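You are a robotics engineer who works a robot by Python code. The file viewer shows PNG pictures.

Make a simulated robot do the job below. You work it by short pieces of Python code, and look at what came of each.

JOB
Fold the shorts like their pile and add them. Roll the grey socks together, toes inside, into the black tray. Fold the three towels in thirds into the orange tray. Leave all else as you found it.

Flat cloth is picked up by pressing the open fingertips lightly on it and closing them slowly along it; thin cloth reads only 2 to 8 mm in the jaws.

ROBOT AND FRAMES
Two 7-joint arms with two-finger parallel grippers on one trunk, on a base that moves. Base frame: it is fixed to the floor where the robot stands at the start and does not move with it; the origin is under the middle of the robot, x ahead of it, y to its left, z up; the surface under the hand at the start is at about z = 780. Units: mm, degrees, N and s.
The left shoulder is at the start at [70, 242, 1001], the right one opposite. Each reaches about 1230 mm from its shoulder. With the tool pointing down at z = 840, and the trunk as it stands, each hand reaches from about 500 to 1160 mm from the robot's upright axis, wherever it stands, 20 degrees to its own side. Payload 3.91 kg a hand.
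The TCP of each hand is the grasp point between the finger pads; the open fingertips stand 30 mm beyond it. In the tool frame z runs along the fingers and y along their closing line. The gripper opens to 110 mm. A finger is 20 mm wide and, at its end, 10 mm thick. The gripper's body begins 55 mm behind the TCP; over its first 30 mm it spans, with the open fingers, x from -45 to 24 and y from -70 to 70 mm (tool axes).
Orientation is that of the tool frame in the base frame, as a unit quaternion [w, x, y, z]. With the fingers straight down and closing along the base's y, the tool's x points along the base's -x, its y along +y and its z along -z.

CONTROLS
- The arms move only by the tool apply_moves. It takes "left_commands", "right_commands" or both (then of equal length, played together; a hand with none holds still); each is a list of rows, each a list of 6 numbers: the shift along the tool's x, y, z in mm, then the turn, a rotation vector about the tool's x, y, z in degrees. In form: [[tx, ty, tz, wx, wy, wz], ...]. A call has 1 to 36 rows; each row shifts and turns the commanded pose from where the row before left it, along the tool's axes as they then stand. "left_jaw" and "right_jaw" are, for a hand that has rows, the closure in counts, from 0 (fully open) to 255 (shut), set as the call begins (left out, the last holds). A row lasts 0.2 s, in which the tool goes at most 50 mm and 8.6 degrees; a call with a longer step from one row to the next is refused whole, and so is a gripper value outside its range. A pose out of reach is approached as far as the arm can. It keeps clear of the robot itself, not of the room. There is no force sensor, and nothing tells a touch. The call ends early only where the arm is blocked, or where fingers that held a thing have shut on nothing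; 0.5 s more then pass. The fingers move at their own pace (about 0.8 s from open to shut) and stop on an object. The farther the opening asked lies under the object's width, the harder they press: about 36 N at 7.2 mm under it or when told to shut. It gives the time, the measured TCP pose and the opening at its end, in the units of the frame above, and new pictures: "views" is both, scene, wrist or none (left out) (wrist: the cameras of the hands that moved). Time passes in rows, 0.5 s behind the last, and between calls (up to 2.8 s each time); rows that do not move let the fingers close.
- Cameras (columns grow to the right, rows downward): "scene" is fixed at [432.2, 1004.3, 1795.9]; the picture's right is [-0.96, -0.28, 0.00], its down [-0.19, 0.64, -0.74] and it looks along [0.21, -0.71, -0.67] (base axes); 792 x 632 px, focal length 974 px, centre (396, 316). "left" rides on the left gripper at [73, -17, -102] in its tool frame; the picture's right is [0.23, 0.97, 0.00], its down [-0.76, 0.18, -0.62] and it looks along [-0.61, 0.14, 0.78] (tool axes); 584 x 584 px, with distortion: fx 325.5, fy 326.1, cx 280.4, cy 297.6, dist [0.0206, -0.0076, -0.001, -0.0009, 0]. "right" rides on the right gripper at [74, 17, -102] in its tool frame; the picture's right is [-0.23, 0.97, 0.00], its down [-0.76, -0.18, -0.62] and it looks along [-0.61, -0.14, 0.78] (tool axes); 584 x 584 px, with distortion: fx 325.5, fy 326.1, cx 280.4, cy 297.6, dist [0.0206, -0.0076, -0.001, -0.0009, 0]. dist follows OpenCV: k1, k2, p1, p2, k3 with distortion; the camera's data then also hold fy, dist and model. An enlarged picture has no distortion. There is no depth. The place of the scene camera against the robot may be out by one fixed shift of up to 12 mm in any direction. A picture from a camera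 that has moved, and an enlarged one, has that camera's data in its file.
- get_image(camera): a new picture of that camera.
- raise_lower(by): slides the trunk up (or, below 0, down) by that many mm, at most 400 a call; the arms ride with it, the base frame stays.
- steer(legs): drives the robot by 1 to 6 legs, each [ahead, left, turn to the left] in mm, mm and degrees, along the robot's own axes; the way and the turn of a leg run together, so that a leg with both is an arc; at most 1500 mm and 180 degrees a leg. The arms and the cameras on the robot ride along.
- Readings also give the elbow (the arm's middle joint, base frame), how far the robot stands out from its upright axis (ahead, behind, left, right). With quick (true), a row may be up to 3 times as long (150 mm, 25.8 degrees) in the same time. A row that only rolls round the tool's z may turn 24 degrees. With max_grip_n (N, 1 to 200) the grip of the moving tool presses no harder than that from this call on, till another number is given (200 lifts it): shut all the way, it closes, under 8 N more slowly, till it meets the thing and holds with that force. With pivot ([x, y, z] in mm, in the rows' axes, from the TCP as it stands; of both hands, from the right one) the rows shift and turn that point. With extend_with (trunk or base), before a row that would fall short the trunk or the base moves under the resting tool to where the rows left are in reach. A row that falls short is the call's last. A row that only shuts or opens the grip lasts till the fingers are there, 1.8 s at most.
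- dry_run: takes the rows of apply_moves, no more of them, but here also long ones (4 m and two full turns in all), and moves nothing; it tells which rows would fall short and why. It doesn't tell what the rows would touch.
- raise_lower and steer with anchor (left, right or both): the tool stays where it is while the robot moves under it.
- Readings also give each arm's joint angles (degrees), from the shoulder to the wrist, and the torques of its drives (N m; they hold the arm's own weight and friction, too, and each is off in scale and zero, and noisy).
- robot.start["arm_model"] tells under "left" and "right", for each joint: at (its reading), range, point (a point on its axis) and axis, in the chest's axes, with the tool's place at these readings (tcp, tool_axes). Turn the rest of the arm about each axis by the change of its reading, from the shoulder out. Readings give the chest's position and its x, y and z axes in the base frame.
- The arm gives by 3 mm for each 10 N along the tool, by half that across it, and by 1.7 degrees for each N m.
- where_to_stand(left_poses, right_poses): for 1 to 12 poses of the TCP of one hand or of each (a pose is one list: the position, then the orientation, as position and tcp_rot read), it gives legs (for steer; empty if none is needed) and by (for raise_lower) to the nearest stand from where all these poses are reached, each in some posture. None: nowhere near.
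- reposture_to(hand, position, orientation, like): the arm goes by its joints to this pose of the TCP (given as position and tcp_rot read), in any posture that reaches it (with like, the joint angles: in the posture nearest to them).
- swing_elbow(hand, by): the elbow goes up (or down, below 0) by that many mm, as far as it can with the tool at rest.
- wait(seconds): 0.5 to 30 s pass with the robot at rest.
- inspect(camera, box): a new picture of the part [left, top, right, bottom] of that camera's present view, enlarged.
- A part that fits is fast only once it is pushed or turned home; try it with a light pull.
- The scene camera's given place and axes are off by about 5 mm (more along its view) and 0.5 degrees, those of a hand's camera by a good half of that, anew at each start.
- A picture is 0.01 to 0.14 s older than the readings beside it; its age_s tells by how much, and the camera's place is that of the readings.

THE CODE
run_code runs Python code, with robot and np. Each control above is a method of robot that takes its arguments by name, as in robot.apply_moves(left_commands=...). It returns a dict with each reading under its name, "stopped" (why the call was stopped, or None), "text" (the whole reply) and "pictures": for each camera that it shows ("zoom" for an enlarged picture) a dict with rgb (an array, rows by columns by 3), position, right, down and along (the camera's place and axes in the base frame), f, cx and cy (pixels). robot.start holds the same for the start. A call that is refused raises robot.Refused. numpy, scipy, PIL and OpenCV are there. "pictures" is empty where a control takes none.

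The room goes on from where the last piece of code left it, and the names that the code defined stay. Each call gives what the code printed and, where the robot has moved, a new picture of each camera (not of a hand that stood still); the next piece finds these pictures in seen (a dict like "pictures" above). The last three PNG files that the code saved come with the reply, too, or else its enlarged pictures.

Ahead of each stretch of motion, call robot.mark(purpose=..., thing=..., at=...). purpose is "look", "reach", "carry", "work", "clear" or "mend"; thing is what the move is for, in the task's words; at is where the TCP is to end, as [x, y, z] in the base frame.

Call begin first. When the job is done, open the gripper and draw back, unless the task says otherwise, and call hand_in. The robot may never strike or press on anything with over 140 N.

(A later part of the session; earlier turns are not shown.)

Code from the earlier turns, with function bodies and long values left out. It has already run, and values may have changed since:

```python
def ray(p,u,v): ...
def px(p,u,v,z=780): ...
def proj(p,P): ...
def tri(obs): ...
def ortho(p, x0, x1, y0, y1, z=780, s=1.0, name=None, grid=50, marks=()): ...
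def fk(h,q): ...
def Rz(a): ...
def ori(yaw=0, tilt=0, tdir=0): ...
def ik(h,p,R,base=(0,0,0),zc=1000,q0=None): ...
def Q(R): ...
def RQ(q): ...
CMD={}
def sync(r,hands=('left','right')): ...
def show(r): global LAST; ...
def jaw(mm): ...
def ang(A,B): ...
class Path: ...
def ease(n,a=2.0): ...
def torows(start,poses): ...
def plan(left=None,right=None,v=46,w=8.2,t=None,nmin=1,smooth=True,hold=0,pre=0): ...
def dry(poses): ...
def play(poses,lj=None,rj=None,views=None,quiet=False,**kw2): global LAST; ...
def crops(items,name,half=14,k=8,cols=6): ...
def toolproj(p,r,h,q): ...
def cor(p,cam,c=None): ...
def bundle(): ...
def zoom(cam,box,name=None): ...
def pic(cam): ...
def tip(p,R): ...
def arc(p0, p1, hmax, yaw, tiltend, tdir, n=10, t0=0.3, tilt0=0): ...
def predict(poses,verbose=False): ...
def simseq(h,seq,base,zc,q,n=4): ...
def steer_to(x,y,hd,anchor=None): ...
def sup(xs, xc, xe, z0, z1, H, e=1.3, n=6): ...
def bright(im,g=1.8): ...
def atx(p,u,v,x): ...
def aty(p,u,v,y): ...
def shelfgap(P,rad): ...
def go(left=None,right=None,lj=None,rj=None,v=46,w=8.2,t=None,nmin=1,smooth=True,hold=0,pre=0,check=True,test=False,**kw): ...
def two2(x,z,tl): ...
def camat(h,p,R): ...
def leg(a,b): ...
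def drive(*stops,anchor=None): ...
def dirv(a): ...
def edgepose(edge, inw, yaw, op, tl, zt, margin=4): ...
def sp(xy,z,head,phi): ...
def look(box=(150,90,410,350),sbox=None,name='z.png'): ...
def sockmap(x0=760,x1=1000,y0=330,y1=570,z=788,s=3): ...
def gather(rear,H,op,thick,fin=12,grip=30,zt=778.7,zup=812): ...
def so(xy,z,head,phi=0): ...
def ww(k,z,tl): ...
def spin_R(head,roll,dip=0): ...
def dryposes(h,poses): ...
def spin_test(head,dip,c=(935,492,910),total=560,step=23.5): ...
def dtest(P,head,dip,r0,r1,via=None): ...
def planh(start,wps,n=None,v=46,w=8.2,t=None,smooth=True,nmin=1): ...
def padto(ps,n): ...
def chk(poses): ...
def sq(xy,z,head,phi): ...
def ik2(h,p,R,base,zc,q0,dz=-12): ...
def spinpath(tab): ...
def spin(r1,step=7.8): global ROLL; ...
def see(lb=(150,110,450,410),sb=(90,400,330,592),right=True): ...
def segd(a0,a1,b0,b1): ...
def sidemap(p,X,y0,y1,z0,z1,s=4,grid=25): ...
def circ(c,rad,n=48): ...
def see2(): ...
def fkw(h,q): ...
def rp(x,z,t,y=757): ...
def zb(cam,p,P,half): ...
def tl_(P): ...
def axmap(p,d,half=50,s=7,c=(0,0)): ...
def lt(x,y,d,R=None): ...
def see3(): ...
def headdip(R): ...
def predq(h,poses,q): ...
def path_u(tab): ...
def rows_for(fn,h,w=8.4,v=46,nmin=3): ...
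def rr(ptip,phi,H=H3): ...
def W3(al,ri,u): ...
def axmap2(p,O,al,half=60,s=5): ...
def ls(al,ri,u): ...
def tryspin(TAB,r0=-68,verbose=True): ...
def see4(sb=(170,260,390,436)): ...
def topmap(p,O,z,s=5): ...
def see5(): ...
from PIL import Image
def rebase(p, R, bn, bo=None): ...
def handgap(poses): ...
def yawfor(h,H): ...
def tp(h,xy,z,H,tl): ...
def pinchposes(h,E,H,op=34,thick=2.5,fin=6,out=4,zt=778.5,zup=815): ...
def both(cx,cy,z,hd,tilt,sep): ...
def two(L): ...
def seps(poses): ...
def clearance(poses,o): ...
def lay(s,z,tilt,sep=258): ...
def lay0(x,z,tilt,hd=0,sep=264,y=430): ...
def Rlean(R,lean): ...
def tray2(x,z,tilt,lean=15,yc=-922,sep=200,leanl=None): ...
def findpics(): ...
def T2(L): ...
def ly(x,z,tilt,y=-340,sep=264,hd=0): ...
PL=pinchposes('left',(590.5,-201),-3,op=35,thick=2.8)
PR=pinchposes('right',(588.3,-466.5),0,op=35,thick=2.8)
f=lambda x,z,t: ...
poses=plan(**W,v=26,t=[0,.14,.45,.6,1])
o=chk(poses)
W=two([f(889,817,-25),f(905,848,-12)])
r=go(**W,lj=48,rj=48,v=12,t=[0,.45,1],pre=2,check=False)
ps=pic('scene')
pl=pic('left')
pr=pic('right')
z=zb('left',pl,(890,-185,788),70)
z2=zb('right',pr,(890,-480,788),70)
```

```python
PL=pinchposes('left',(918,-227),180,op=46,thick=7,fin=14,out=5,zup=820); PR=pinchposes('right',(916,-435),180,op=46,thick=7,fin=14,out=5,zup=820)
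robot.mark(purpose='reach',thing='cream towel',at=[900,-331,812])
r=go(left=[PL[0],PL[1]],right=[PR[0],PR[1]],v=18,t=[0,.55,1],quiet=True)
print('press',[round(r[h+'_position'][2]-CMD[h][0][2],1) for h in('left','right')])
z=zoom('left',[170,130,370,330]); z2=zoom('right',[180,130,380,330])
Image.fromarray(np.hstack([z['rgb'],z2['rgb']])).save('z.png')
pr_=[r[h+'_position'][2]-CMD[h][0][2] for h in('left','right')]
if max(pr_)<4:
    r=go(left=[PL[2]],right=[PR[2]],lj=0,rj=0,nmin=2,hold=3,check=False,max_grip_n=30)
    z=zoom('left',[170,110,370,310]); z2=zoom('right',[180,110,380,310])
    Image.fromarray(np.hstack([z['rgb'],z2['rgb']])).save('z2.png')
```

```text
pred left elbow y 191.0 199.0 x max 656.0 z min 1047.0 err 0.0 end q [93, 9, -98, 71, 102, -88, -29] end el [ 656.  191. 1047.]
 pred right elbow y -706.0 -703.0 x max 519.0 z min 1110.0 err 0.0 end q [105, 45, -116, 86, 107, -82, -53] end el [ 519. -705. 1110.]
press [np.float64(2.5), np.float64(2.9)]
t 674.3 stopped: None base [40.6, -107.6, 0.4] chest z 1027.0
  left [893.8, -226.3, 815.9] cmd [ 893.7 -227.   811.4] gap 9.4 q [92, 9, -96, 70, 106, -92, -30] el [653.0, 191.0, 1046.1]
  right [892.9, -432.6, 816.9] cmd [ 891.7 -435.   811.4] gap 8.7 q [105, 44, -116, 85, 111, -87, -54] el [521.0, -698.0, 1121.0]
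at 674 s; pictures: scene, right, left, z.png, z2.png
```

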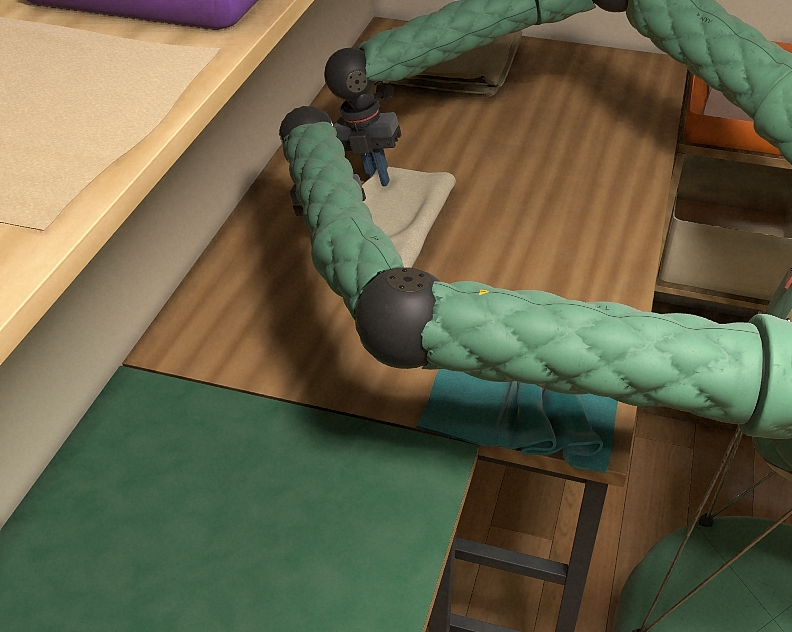

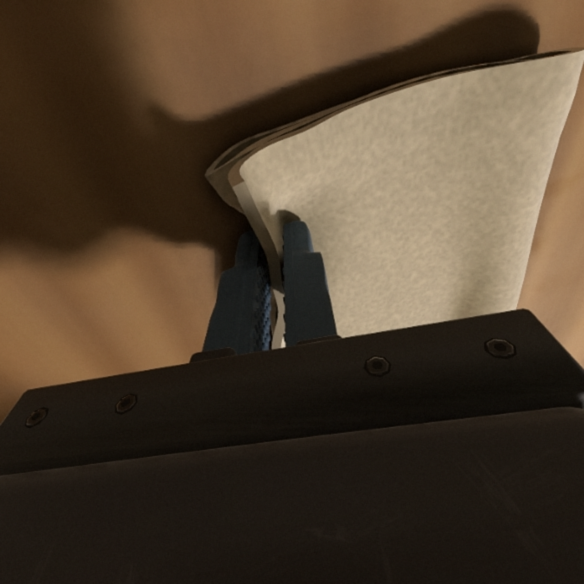

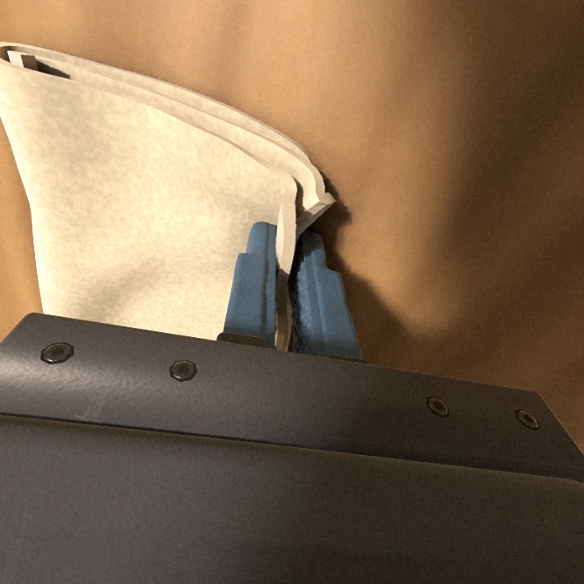

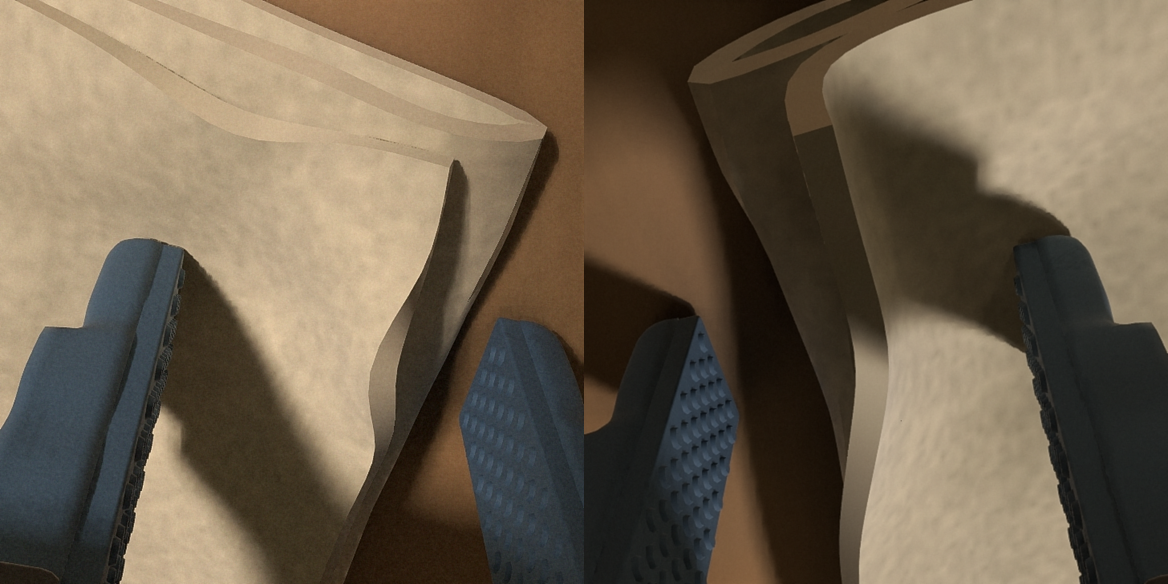

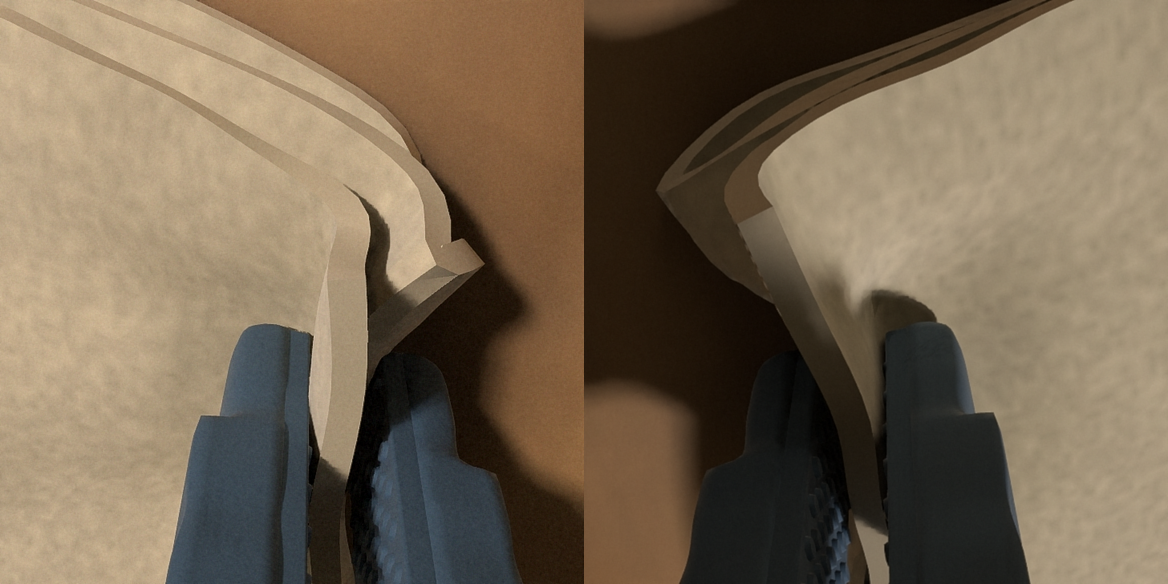

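```python
robot.mark(purpose='carry',thing='cream towel',at=[305,-934,842])
W=two([(842,-331,836,0,-11,207),(790,-326,912,4,-2,207),(815,-305,1030,27,8,207)])
poses=plan(**W,v=26,t=[0,.24,.52,1])
o=chk(poses); print(seps(poses),clearance(poses,o),handgap(poses).min())
r=play(poses)
zl=pic('left'); zr=pic('right')
Image.fromarray(np.hstack([zl['rgb'],zr['rgb']])).save('z.png')
if not r['stopped'] and min(r['left_finger_gap'],r['right_finger_gap'])>5: r=steer_to(65,70,-62)
```

```text
left 18 rows max 24.7 3.3
right 18 rows max 22.7 3.3
 pred left elbow y 186.0 257.0 x max 657.0 z min 1036.0 err 0.0 end q [112, 16, -93, 95, 104, -94, 15] end el [ 605.  254. 1220.]
 pred right elbow y -767.0 -700.0 x max 524.0 z min 1110.0 err 0.0 end q [119, 49, -107, 96, 107, -87, -72] end el [ 457. -735. 1194.]
every row is in reach
[208. 208. 207. 207. 207. 207. 207. 207. 207. 207. 206. 205. 203. 202.
 202. 204. 206. 207.] [68. 46.] 99.0
t 679.1 stopped: None base [40.6, -107.6, 0.4] chest z 1028.1
  left [763.9, -213.3, 1059.5] cmd [ 764.3 -214.7 1059.7] gap 6.7 q [113, 17, -93, 97, 104, -93, 16] el [600.0, 261.0, 1234.0]
  right [859.1, -398.3, 1058.9] cmd [ 858.3 -399.1 1059.7] gap 6.2 q [119, 50, -106, 97, 106, -87, -71] el [452.0, -739.0, 1203.0]
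t 682.8 stopped: None base [70.3, 70.6, -62.1] chest z 1028.1
  left [305.3, -617.2, 1058.8] cmd [ 305.3 -617.2 1058.8] gap 6.7 q [113, 17, -93, 97, 104, -93, 16] el [650.0, -252.0, 1234.0]
  right [185.1, -786.9, 1058.6] cmd [ 185.1 -786.9 1058.6] gap 6.4 q [119, 50, -106, 97, 106, -87, -71] el [-305.0, -582.0, 1203.0]
[860.0, 270.0, 430.0, 730.0]
at 683 s; pictures: scene, right, left, z.png
```

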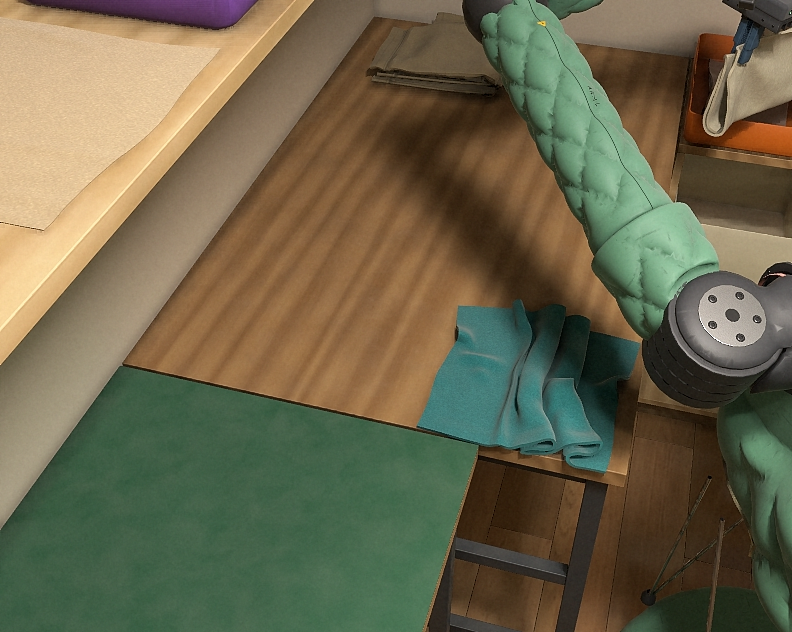

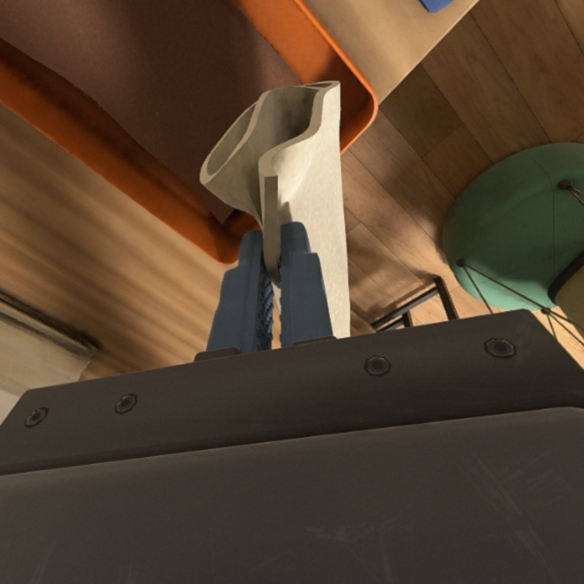

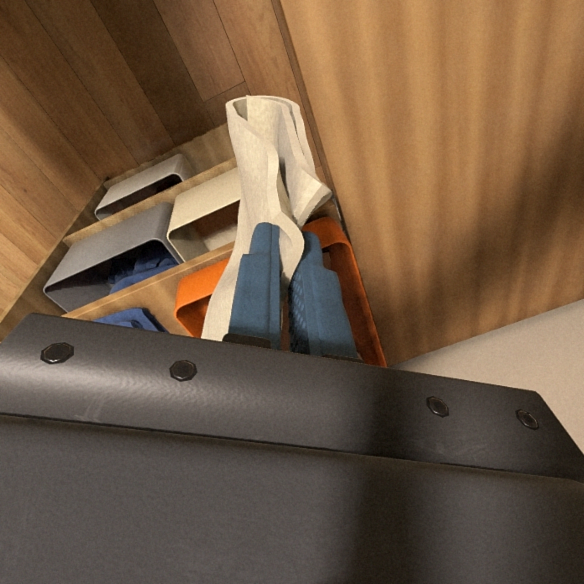

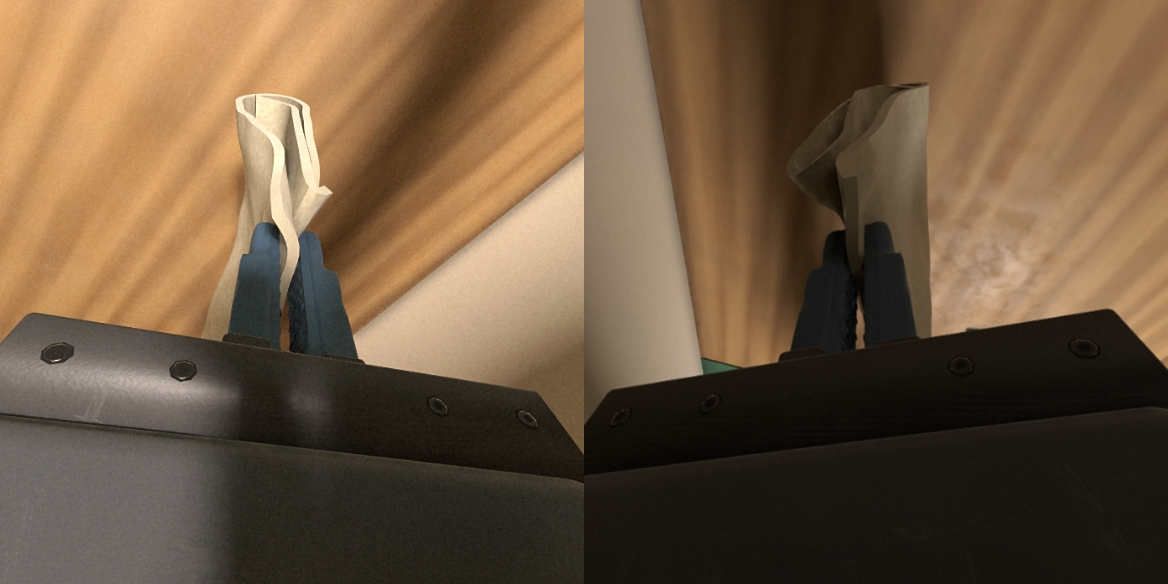

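```python
Wm=two([(212,-830,1020,-15,3,207)]); W=T2([(180,975,-2,11,-933,207,3)])
poses=plan(left=Wm['left']+W['left'],right=Wm['right']+W['right'],v=28,w=5)
o=chk(poses); print(seps(poses),handgap(poses).min()); print(np.array([p+30*R[:,2] for p,R in poses['left']]).round())
r=play(poses)
pl=pic('left'); pr=pic('right')
```

```text
left 12 rows max 26.0 4.1
right 12 rows max 26.2 4.3
 pred left elbow y -392.0 -267.0 x max 645.0 z min 1162.0 err 0.0 end q [106, -9, -96, 54, 108, -89, 35] end el [ 448. -392. 1162.]
 pred right elbow y -633.0 -590.0 x max -157.0 z min 1159.0 err 0.0 end q [109, 36, -109, 58, 97, -87, -132] end el [-157. -633. 1159.]
every row is in reach
[207. 204. 201. 199. 197. 197. 197. 199. 201. 204. 206. 207.] 77.0
[[ 305. -625. 1029.]
 [ 295. -641. 1029.]
 [ 281. -663. 1027.]
 [ 267. -684. 1026.]
 [ 254. -705. 1023.]
 [ 241. -726. 1021.]
 [ 228. -747. 1016.]
 [ 216. -768. 1009.]
 [ 204. -789.  999.]
 [ 192. -809.  988.]
 [ 183. -824.  978.]
 [ 180. -830.  975.]]
t 689.4 stopped: None base [70.3, 70.5, -62.0] chest z 1028.2
  left [180.0, -828.0, 1005.4] cmd [ 181.  -827.9 1004.9] gap 6.7 q [106, -8, -96, 57, 107, -88, 37] el [454.0, -382.0, 1174.9]
  right [181.5, -1030.5, 1005.2] cmd [  181.  -1030.8  1004.4] gap 6.2 q [110, 36, -108, 60, 96, -87, -131] el [-167.0, -626.0, 1170.0]
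at 690 s; pictures: scene, right, left
```

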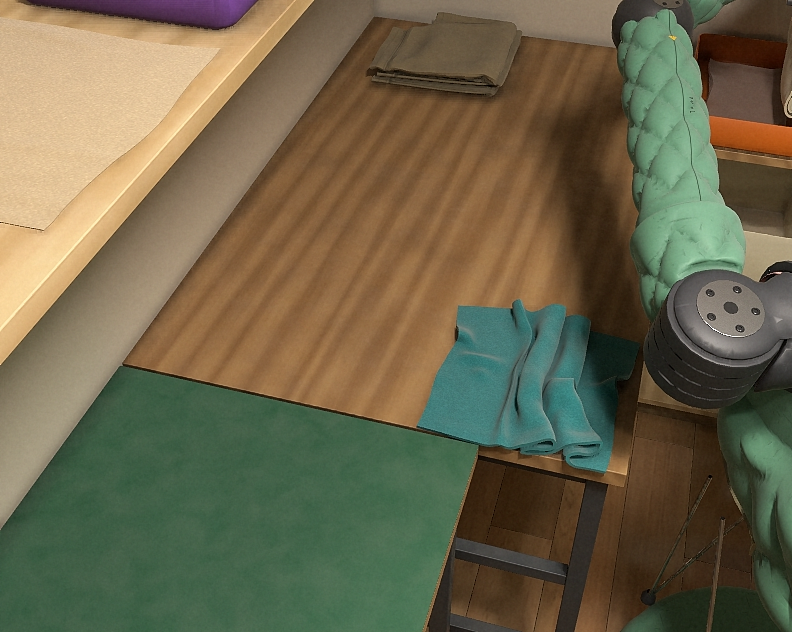

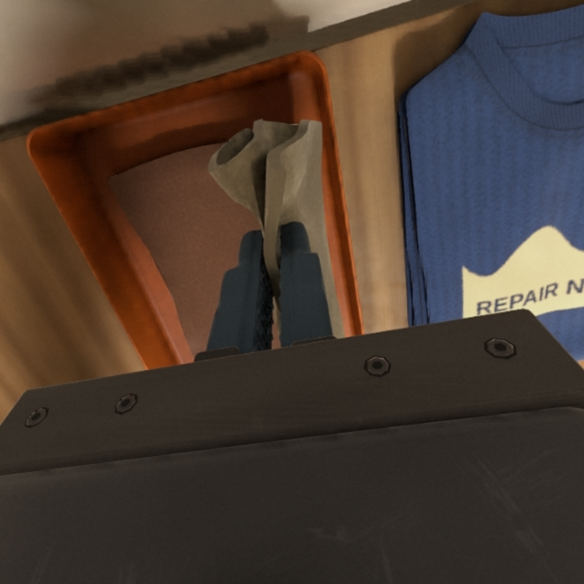

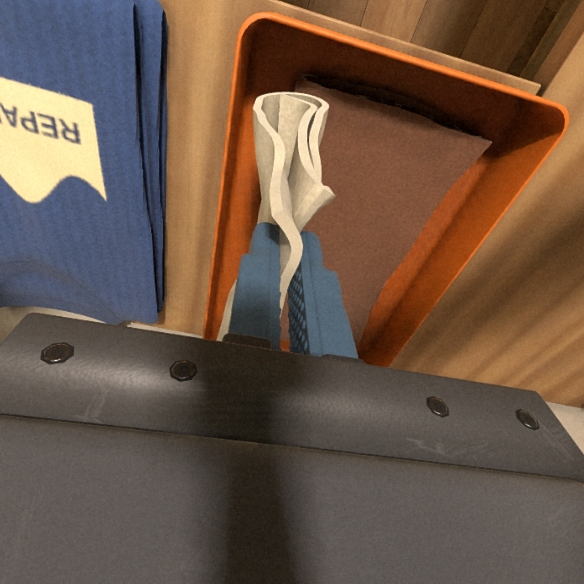

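```python
ps=pic('scene'); z=zoom('scene',[742,40,792,140],'z.png')
for zz in (845,860,875):
    print(zz,'L',px(pl,256,103,zz).round(),px(pl,290,93,zz).round(),px(pl,328,106,zz).round(),'R',px(pr,320,122,zz).round(),px(pr,256,122,zz).round())
print(px(pl,303,80,790).round(),px(pl,492,142,795).round(),px(pr,110,180,795).round())
print([aty(ps,787,117,y).round() for y in (-785,-795,-805)])
```

```text
845 L [ 148. -803.  845.] [ 169. -792.  845.] [ 197. -793.  845.] R [  141. -1079.   845.] [  187. -1090.   845.]
860 L [ 149. -800.  860.] [ 169. -789.  860.] [ 195. -790.  860.] R [  142. -1079.   860.] [  186. -1090.   860.]
875 L [ 150. -797.  875.] [ 169. -787.  875.] [ 193. -788.  875.] R [  144. -1080.   875.] [  185. -1089.   875.]
[ 178. -789.  790.] [ 347. -794.  795.] [  337. -1077.   795.]
[array([ 182., -785.,  846.]), array([ 181., -795.,  840.]), array([ 179., -805.,  835.])]
at 690 s; pictures: z.png
```

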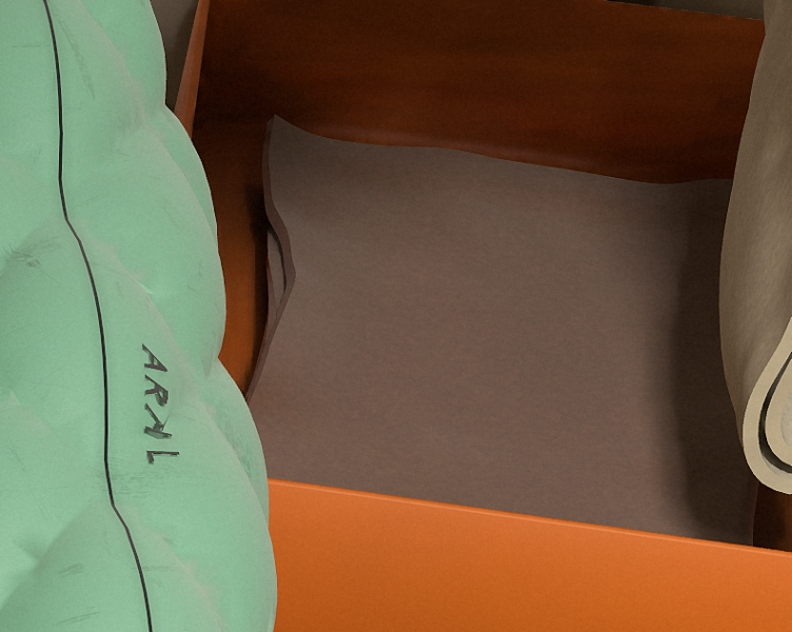

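```python
W=T2([(188,934,-4,10,-930,207,3),(217,903,-7,10,-930,207,3),(304,815,-14,8,-930,207,2)])
poses=plan(**W,v=17,w=5,t=[0,.22,.43,1])
o=chk(poses); print(seps(poses),handgap(poses).min())
r=play(poses)
pl=pic('left'); pr=pic('right')
Image.fromarray(np.hstack([ortho(pl,110,390,-940,-730,z=800,s=2.4,grid=50),ortho(pr,110,390,-1140,-930,z=800,s=2.4,grid=50)])).save('o.png')
z=zoom('scene',[692,30,792,140],'z.png')
```

```text
left 16 rows max 16.3 1.0
right 16 rows max 16.3 1.0
 pred left elbow y -392.0 -366.0 x max 569.0 z min 1051.0 err 0.0 end q [93, 3, -96, 61, 108, -79, 28] end el [ 569. -366. 1051.]
 pred right elbow y -645.0 -634.0 x max 20.0 z min 1072.0 err 0.0 end q [97, 18, -112, 39, 95, -88, -131] end el [  20. -637. 1072.]
every row is in reach
[207. 207. 207. 207. 207. 207. 207. 207. 207. 207. 207. 207. 207. 207.
 207. 207.] 77.0
t 693.4 stopped: None base [70.3, 70.5, -62.0] chest z 1028.6
  left [310.5, -824.9, 845.0] cmd [ 311.3 -825.5  844.1] gap 6.7 q [94, 4, -96, 63, 106, -78, 29] el [571.0, -355.0, 1063.0]
  right [311.8, -1028.6, 844.5] cmd [  311.3 -1029.4   843.8] gap 6.4 q [98, 19, -112, 41, 94, -88, -130] el [7.0, -631.0, 1088.0]
at 694 s; pictures: scene, right, left, o.png, z.png
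```

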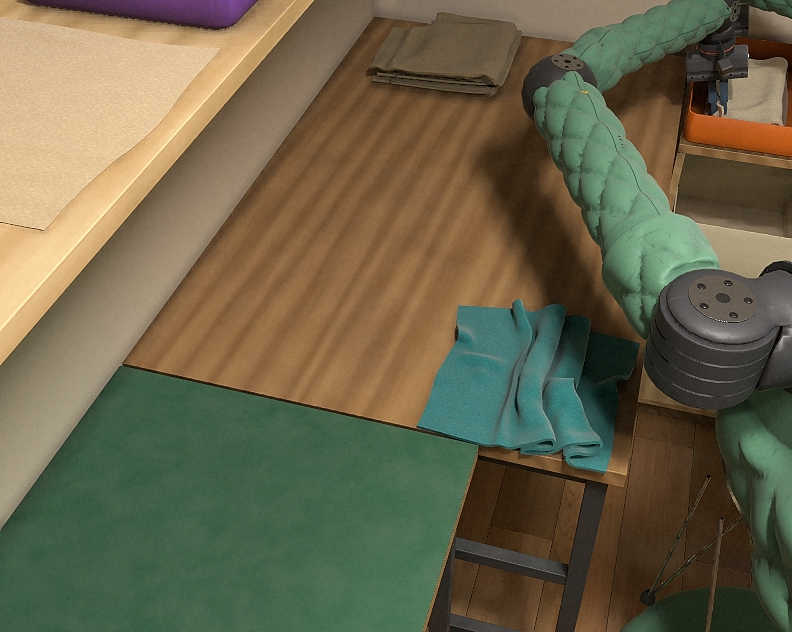

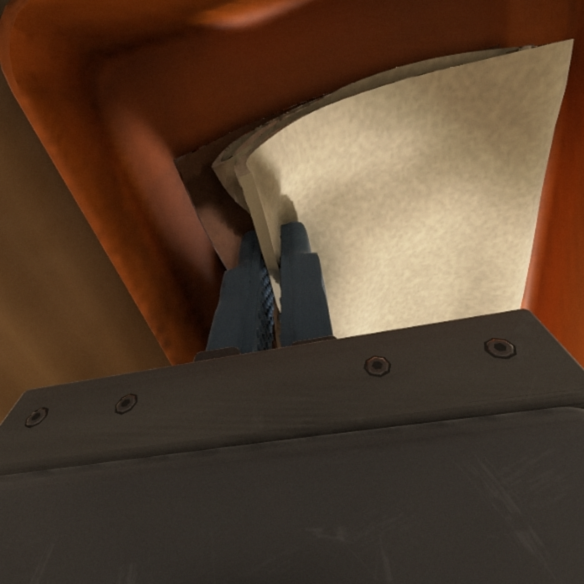

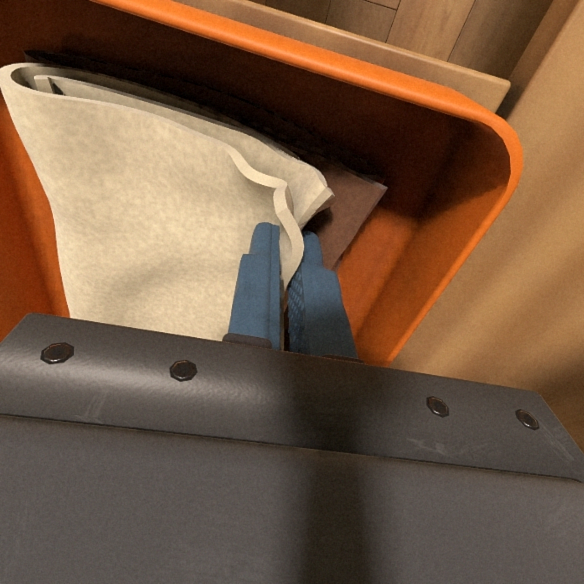

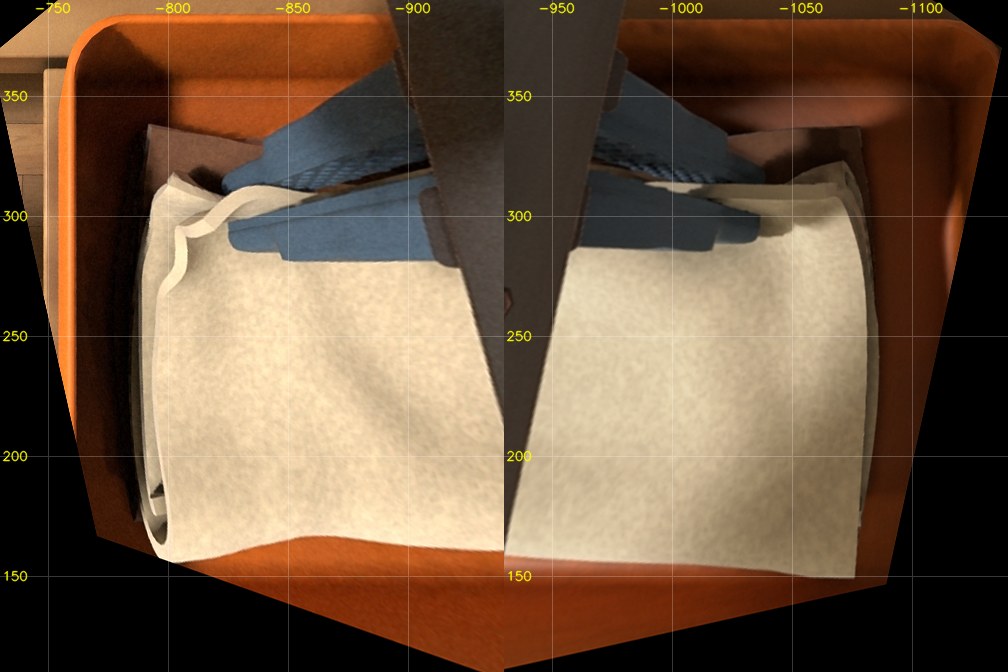

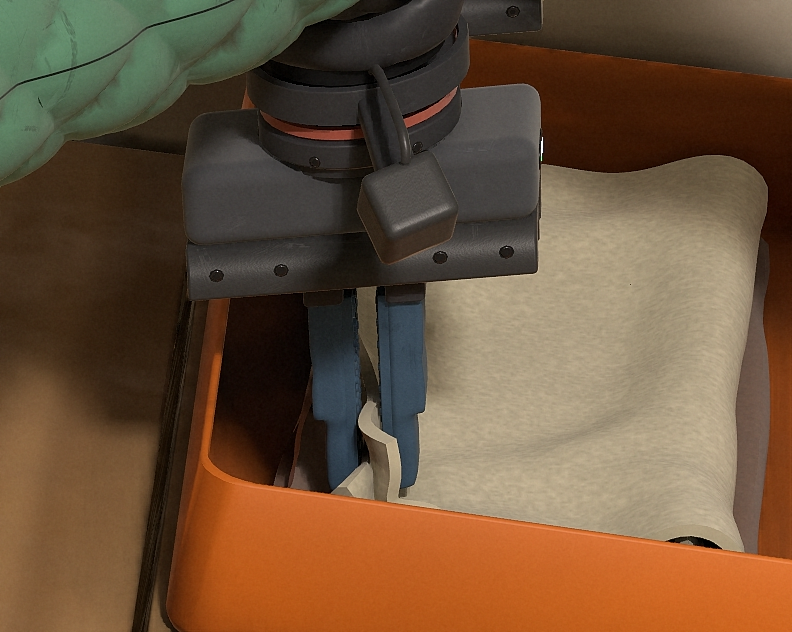

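```python
robot.mark(purpose='clear',thing='cream towel',at=[300,-925,950])
W=T2([(311,819,-14,8,-930,207,2),(315,855,-10,8,-930,208,2),(300,925,0,8,-925,215,2)])
r=go(**W,lj=46,rj=46,v=20,t=[0,.22,.52,1],pre=1)
pl=pic('left'); pr=pic('right')
Image.fromarray(np.hstack([ortho(pl,110,390,-1000,-730,z=803,s=2,grid=50),ortho(pr,110,390,-1140,-870,z=803,s=2,grid=50)])).save('o.png')
z=zoom('scene',[692,40,792,140],'z.png')
zt2=zoom('scene',[405,285,655,480])
```

```text
pred left elbow y -368.0 -364.0 x max 572.0 z min 1050.0 err 0.0 end q [103, 0, -98, 61, 105, -88, 32] end el [ 535. -368. 1140.]
 pred right elbow y -641.0 -635.0 x max 28.0 z min 1070.0 err 0.0 end q [102, 25, -105, 46, 99, -86, -132] end el [ -46. -641. 1121.]
t 697.8 stopped: None base [70.3, 70.6, -62.0] chest z 1028.2
  left [298.5, -815.6, 956.0] cmd [ 300.  -816.5  955. ] gap 45.8 q [104, 1, -98, 63, 104, -87, 33] el [537.0, -356.0, 1155.0]
  right [298.8, -1028.0, 955.7] cmd [  300.  -1028.3   954.7] gap 46.5 q [104, 25, -107, 48, 100, -85, -131] el [-58.0, -634.0, 1141.0]
at 698 s; pictures: scene, right, left, o.png, z.png
```

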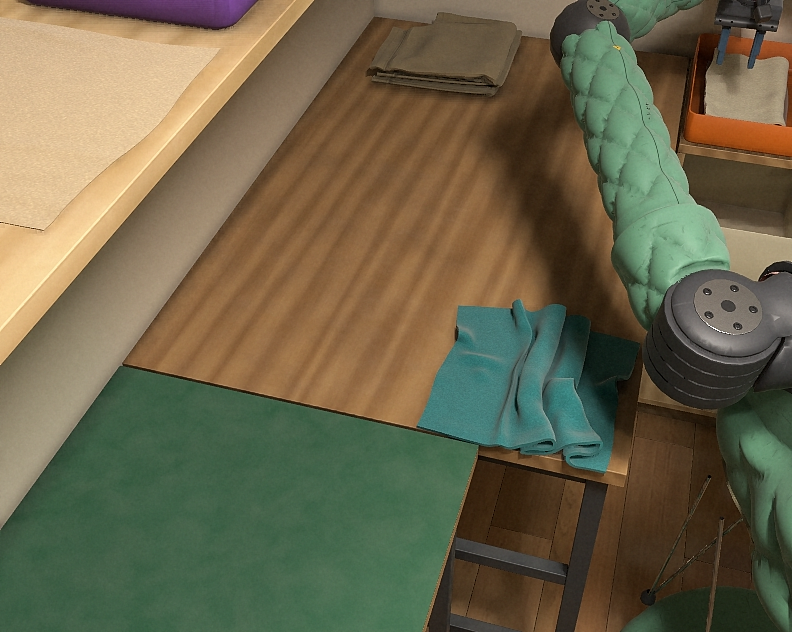

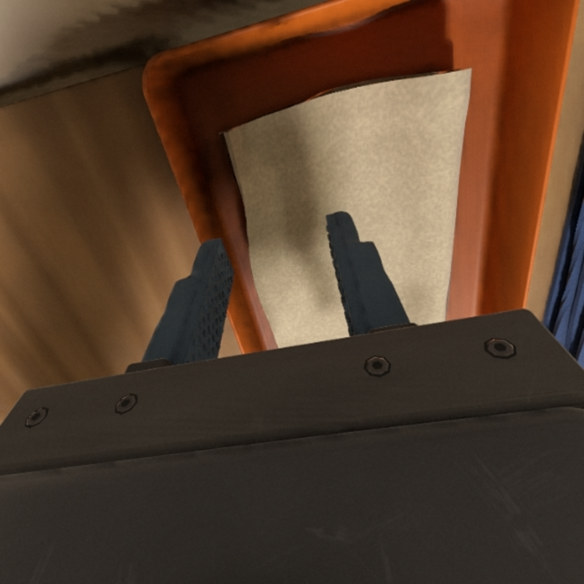

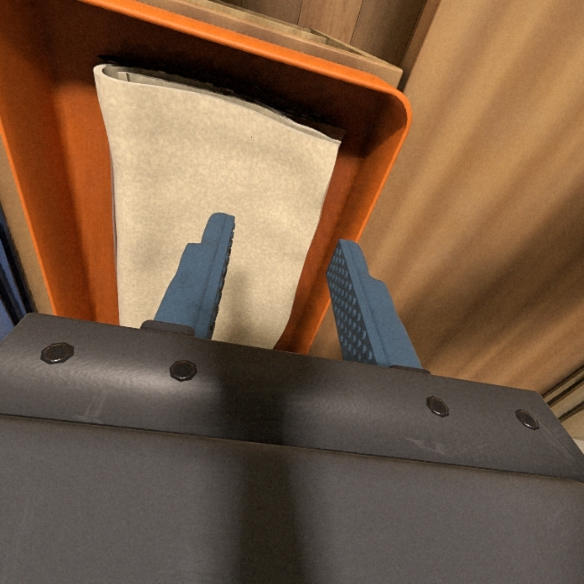

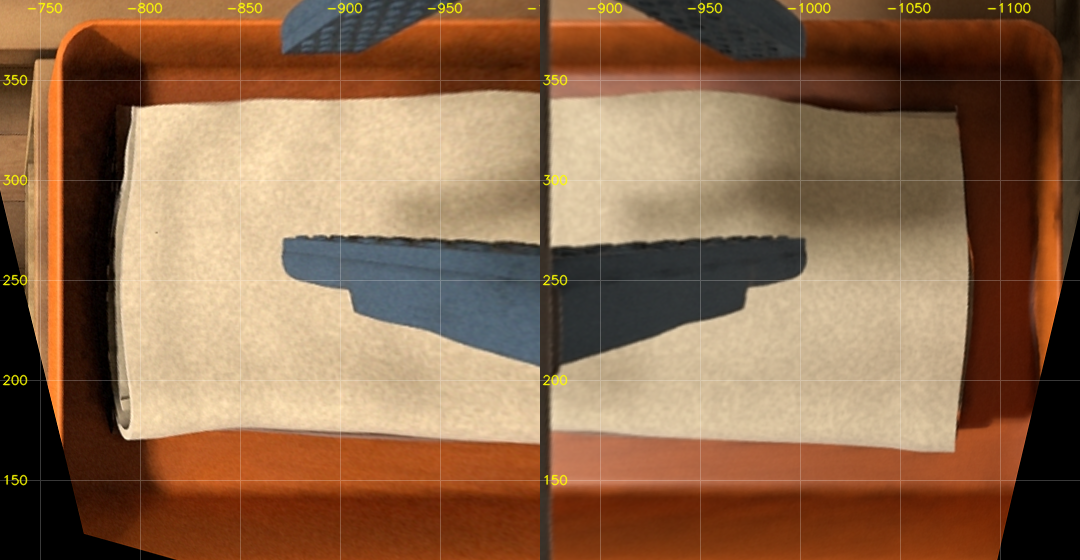

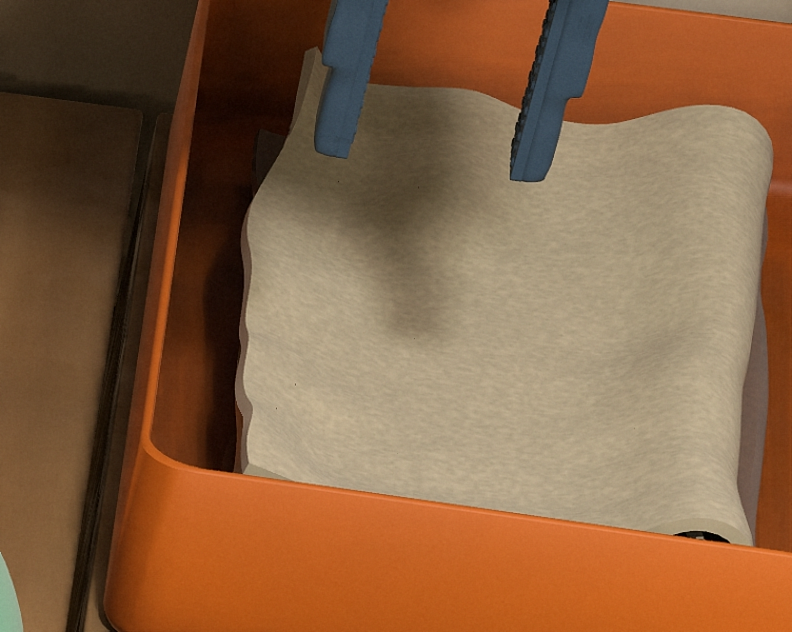

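```python
BN=(15,-100,0)
hl=rebase(*tp('left',(650,107),895,180,3),BN); hr=rebase(*tp('right',(655,-126),895,190,3),BN)
print(hl[0],hr[0])
robot.mark(purpose='reach',thing='teal towel',at=[655,-126,925])
poses=plan(left=[hl],right=[hr],v=44,w=8)
o=chk(poses); print(handgap(poses).min(),clearance(poses,o))
r=play(poses,lj=37,rj=37,quiet=True)
if not r['stopped']: r=steer_to(*BN)
pl=pic('left'); pr=pic('right')
Image.fromarray(np.hstack([ortho(pl,580,720,50,180,z=783.5,s=4,grid=20),ortho(pr,580,720,-190,-60,z=783.5,s=4,grid=20)])).save('o.png')
```

```text
[ 551.92170139 -394.27740517  924.95888604] [ 348.77179973 -507.92995895  924.95888604]
left 14 rows max 41.0 5.2
right 14 rows max 43.6 4.4
 pred left elbow y -362.0 6.0 x max 845.0 z min 1106.0 err 0.0 end q [104, 53, -96, 121, 103, -91, -23] end el [ 845.    6. 1106.]
 pred right elbow y -641.0 -620.0 x max -55.0 z min 1128.0 err 0.0 end q [114, 32, -108, 115, 110, -79, -22] end el [-126. -620. 1208.]
every row is in reach
78.0 [139. 449.]
t 705.0 stopped: None base [11.2, -104.4, -1.2] chest z 1028.9
  left [647.3, 90.4, 924.9] cmd [647.3  90.4 924.9] gap 36.8 q [105, 53, -97, 122, 103, -91, -22] el [432.0, 542.0, 1117.0]
  right [647.8, -142.2, 925.3] cmd [ 647.8 -142.2  925.3] gap 38.4 q [114, 32, -107, 116, 109, -79, -22] el [508.0, -614.0, 1215.0]
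[700.0, 270.0, 740.0, 580.0]
at 705 s; pictures: scene, right, left, o.png
```

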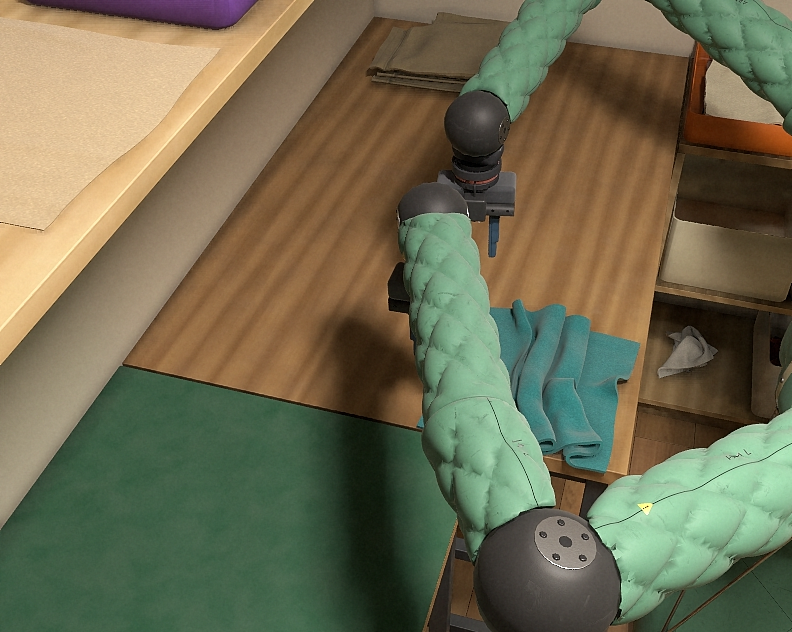

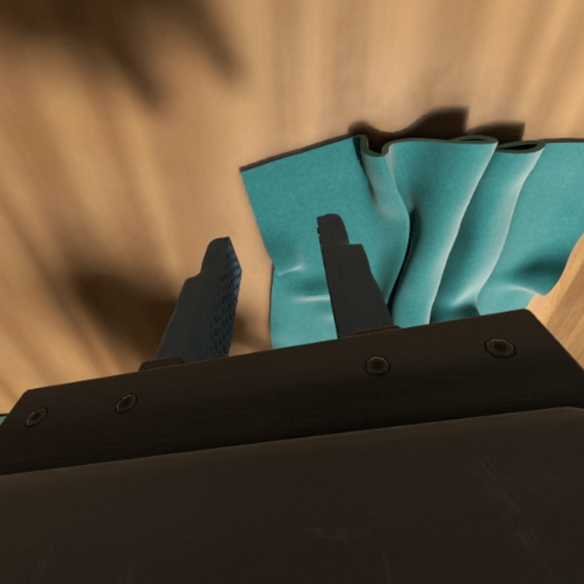

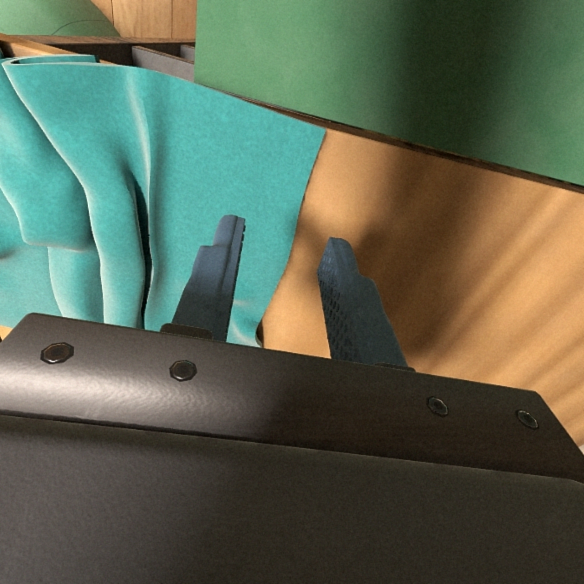

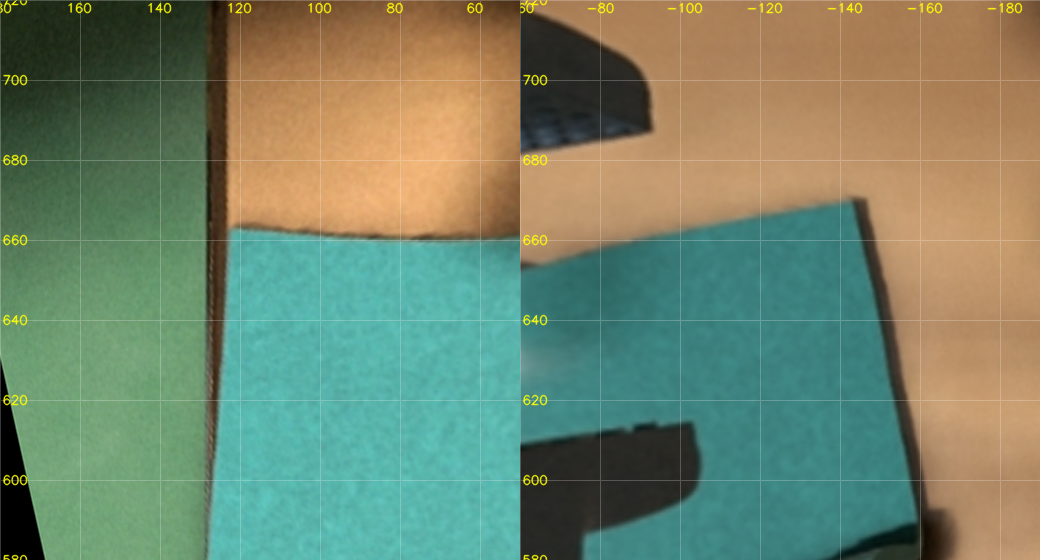

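```python
PL=pinchposes('left',(662,106.5),177,op=37,thick=3); PR=pinchposes('right',(667.3,-127.5),190,op=37.5,thick=3)
r=go(left=[PL[0],PL[1]],right=[PR[0],PR[1]],v=26,t=[0,.6,1],quiet=True)
pr_=[r[h+'_position'][2]-CMD[h][0][2] for h in('left','right')]; print(pr_)
z=zoom('left',[190,150,350,310]); z2=zoom('right',[200,150,360,310])
Image.fromarray(np.hstack([z['rgb'],z2['rgb']])).save('z.png')
if max(pr_)<3.5 and min(pr_)>1:
    r=go(left=[PL[2]],right=[PR[2]],lj=0,rj=0,nmin=2,hold=3,check=False,max_grip_n=30)
    z=zoom('left',[190,150,350,310]); z2=zoom('right',[200,150,360,310])
    Image.fromarray(np.hstack([z['rgb'],z2['rgb']])).save('z2.png')
```

```text
pred left elbow y 544.0 552.0 x max 442.0 z min 1059.0 err 0.0 end q [98, 55, -102, 122, 94, -85, -25] end el [ 441.  552. 1059.]
 pred right elbow y -611.0 -591.0 x max 551.0 z min 1150.0 err 0.0 end q [107, 29, -112, 115, 102, -73, -21] end el [ 551. -591. 1150.]
[np.float64(1.4611760011270007), np.float64(1.9598935823673855)]
t 708.2 stopped: None base [11.1, -104.4, -1.3] chest z 1028.6
  left [640.0, 107.0, 811.6] cmd [640.  107.7 809.8] gap 4.1 q [97, 54, -101, 120, 100, -88, -27] el [438.0, 545.0, 1065.0]
  right [645.2, -131.6, 811.9] cmd [ 645.1 -131.4  809.8] gap 4.1 q [106, 29, -111, 113, 108, -77, -23] el [544.0, -588.0, 1148.0]
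at 708 s; pictures: scene, right, left, z.png, z2.png
```

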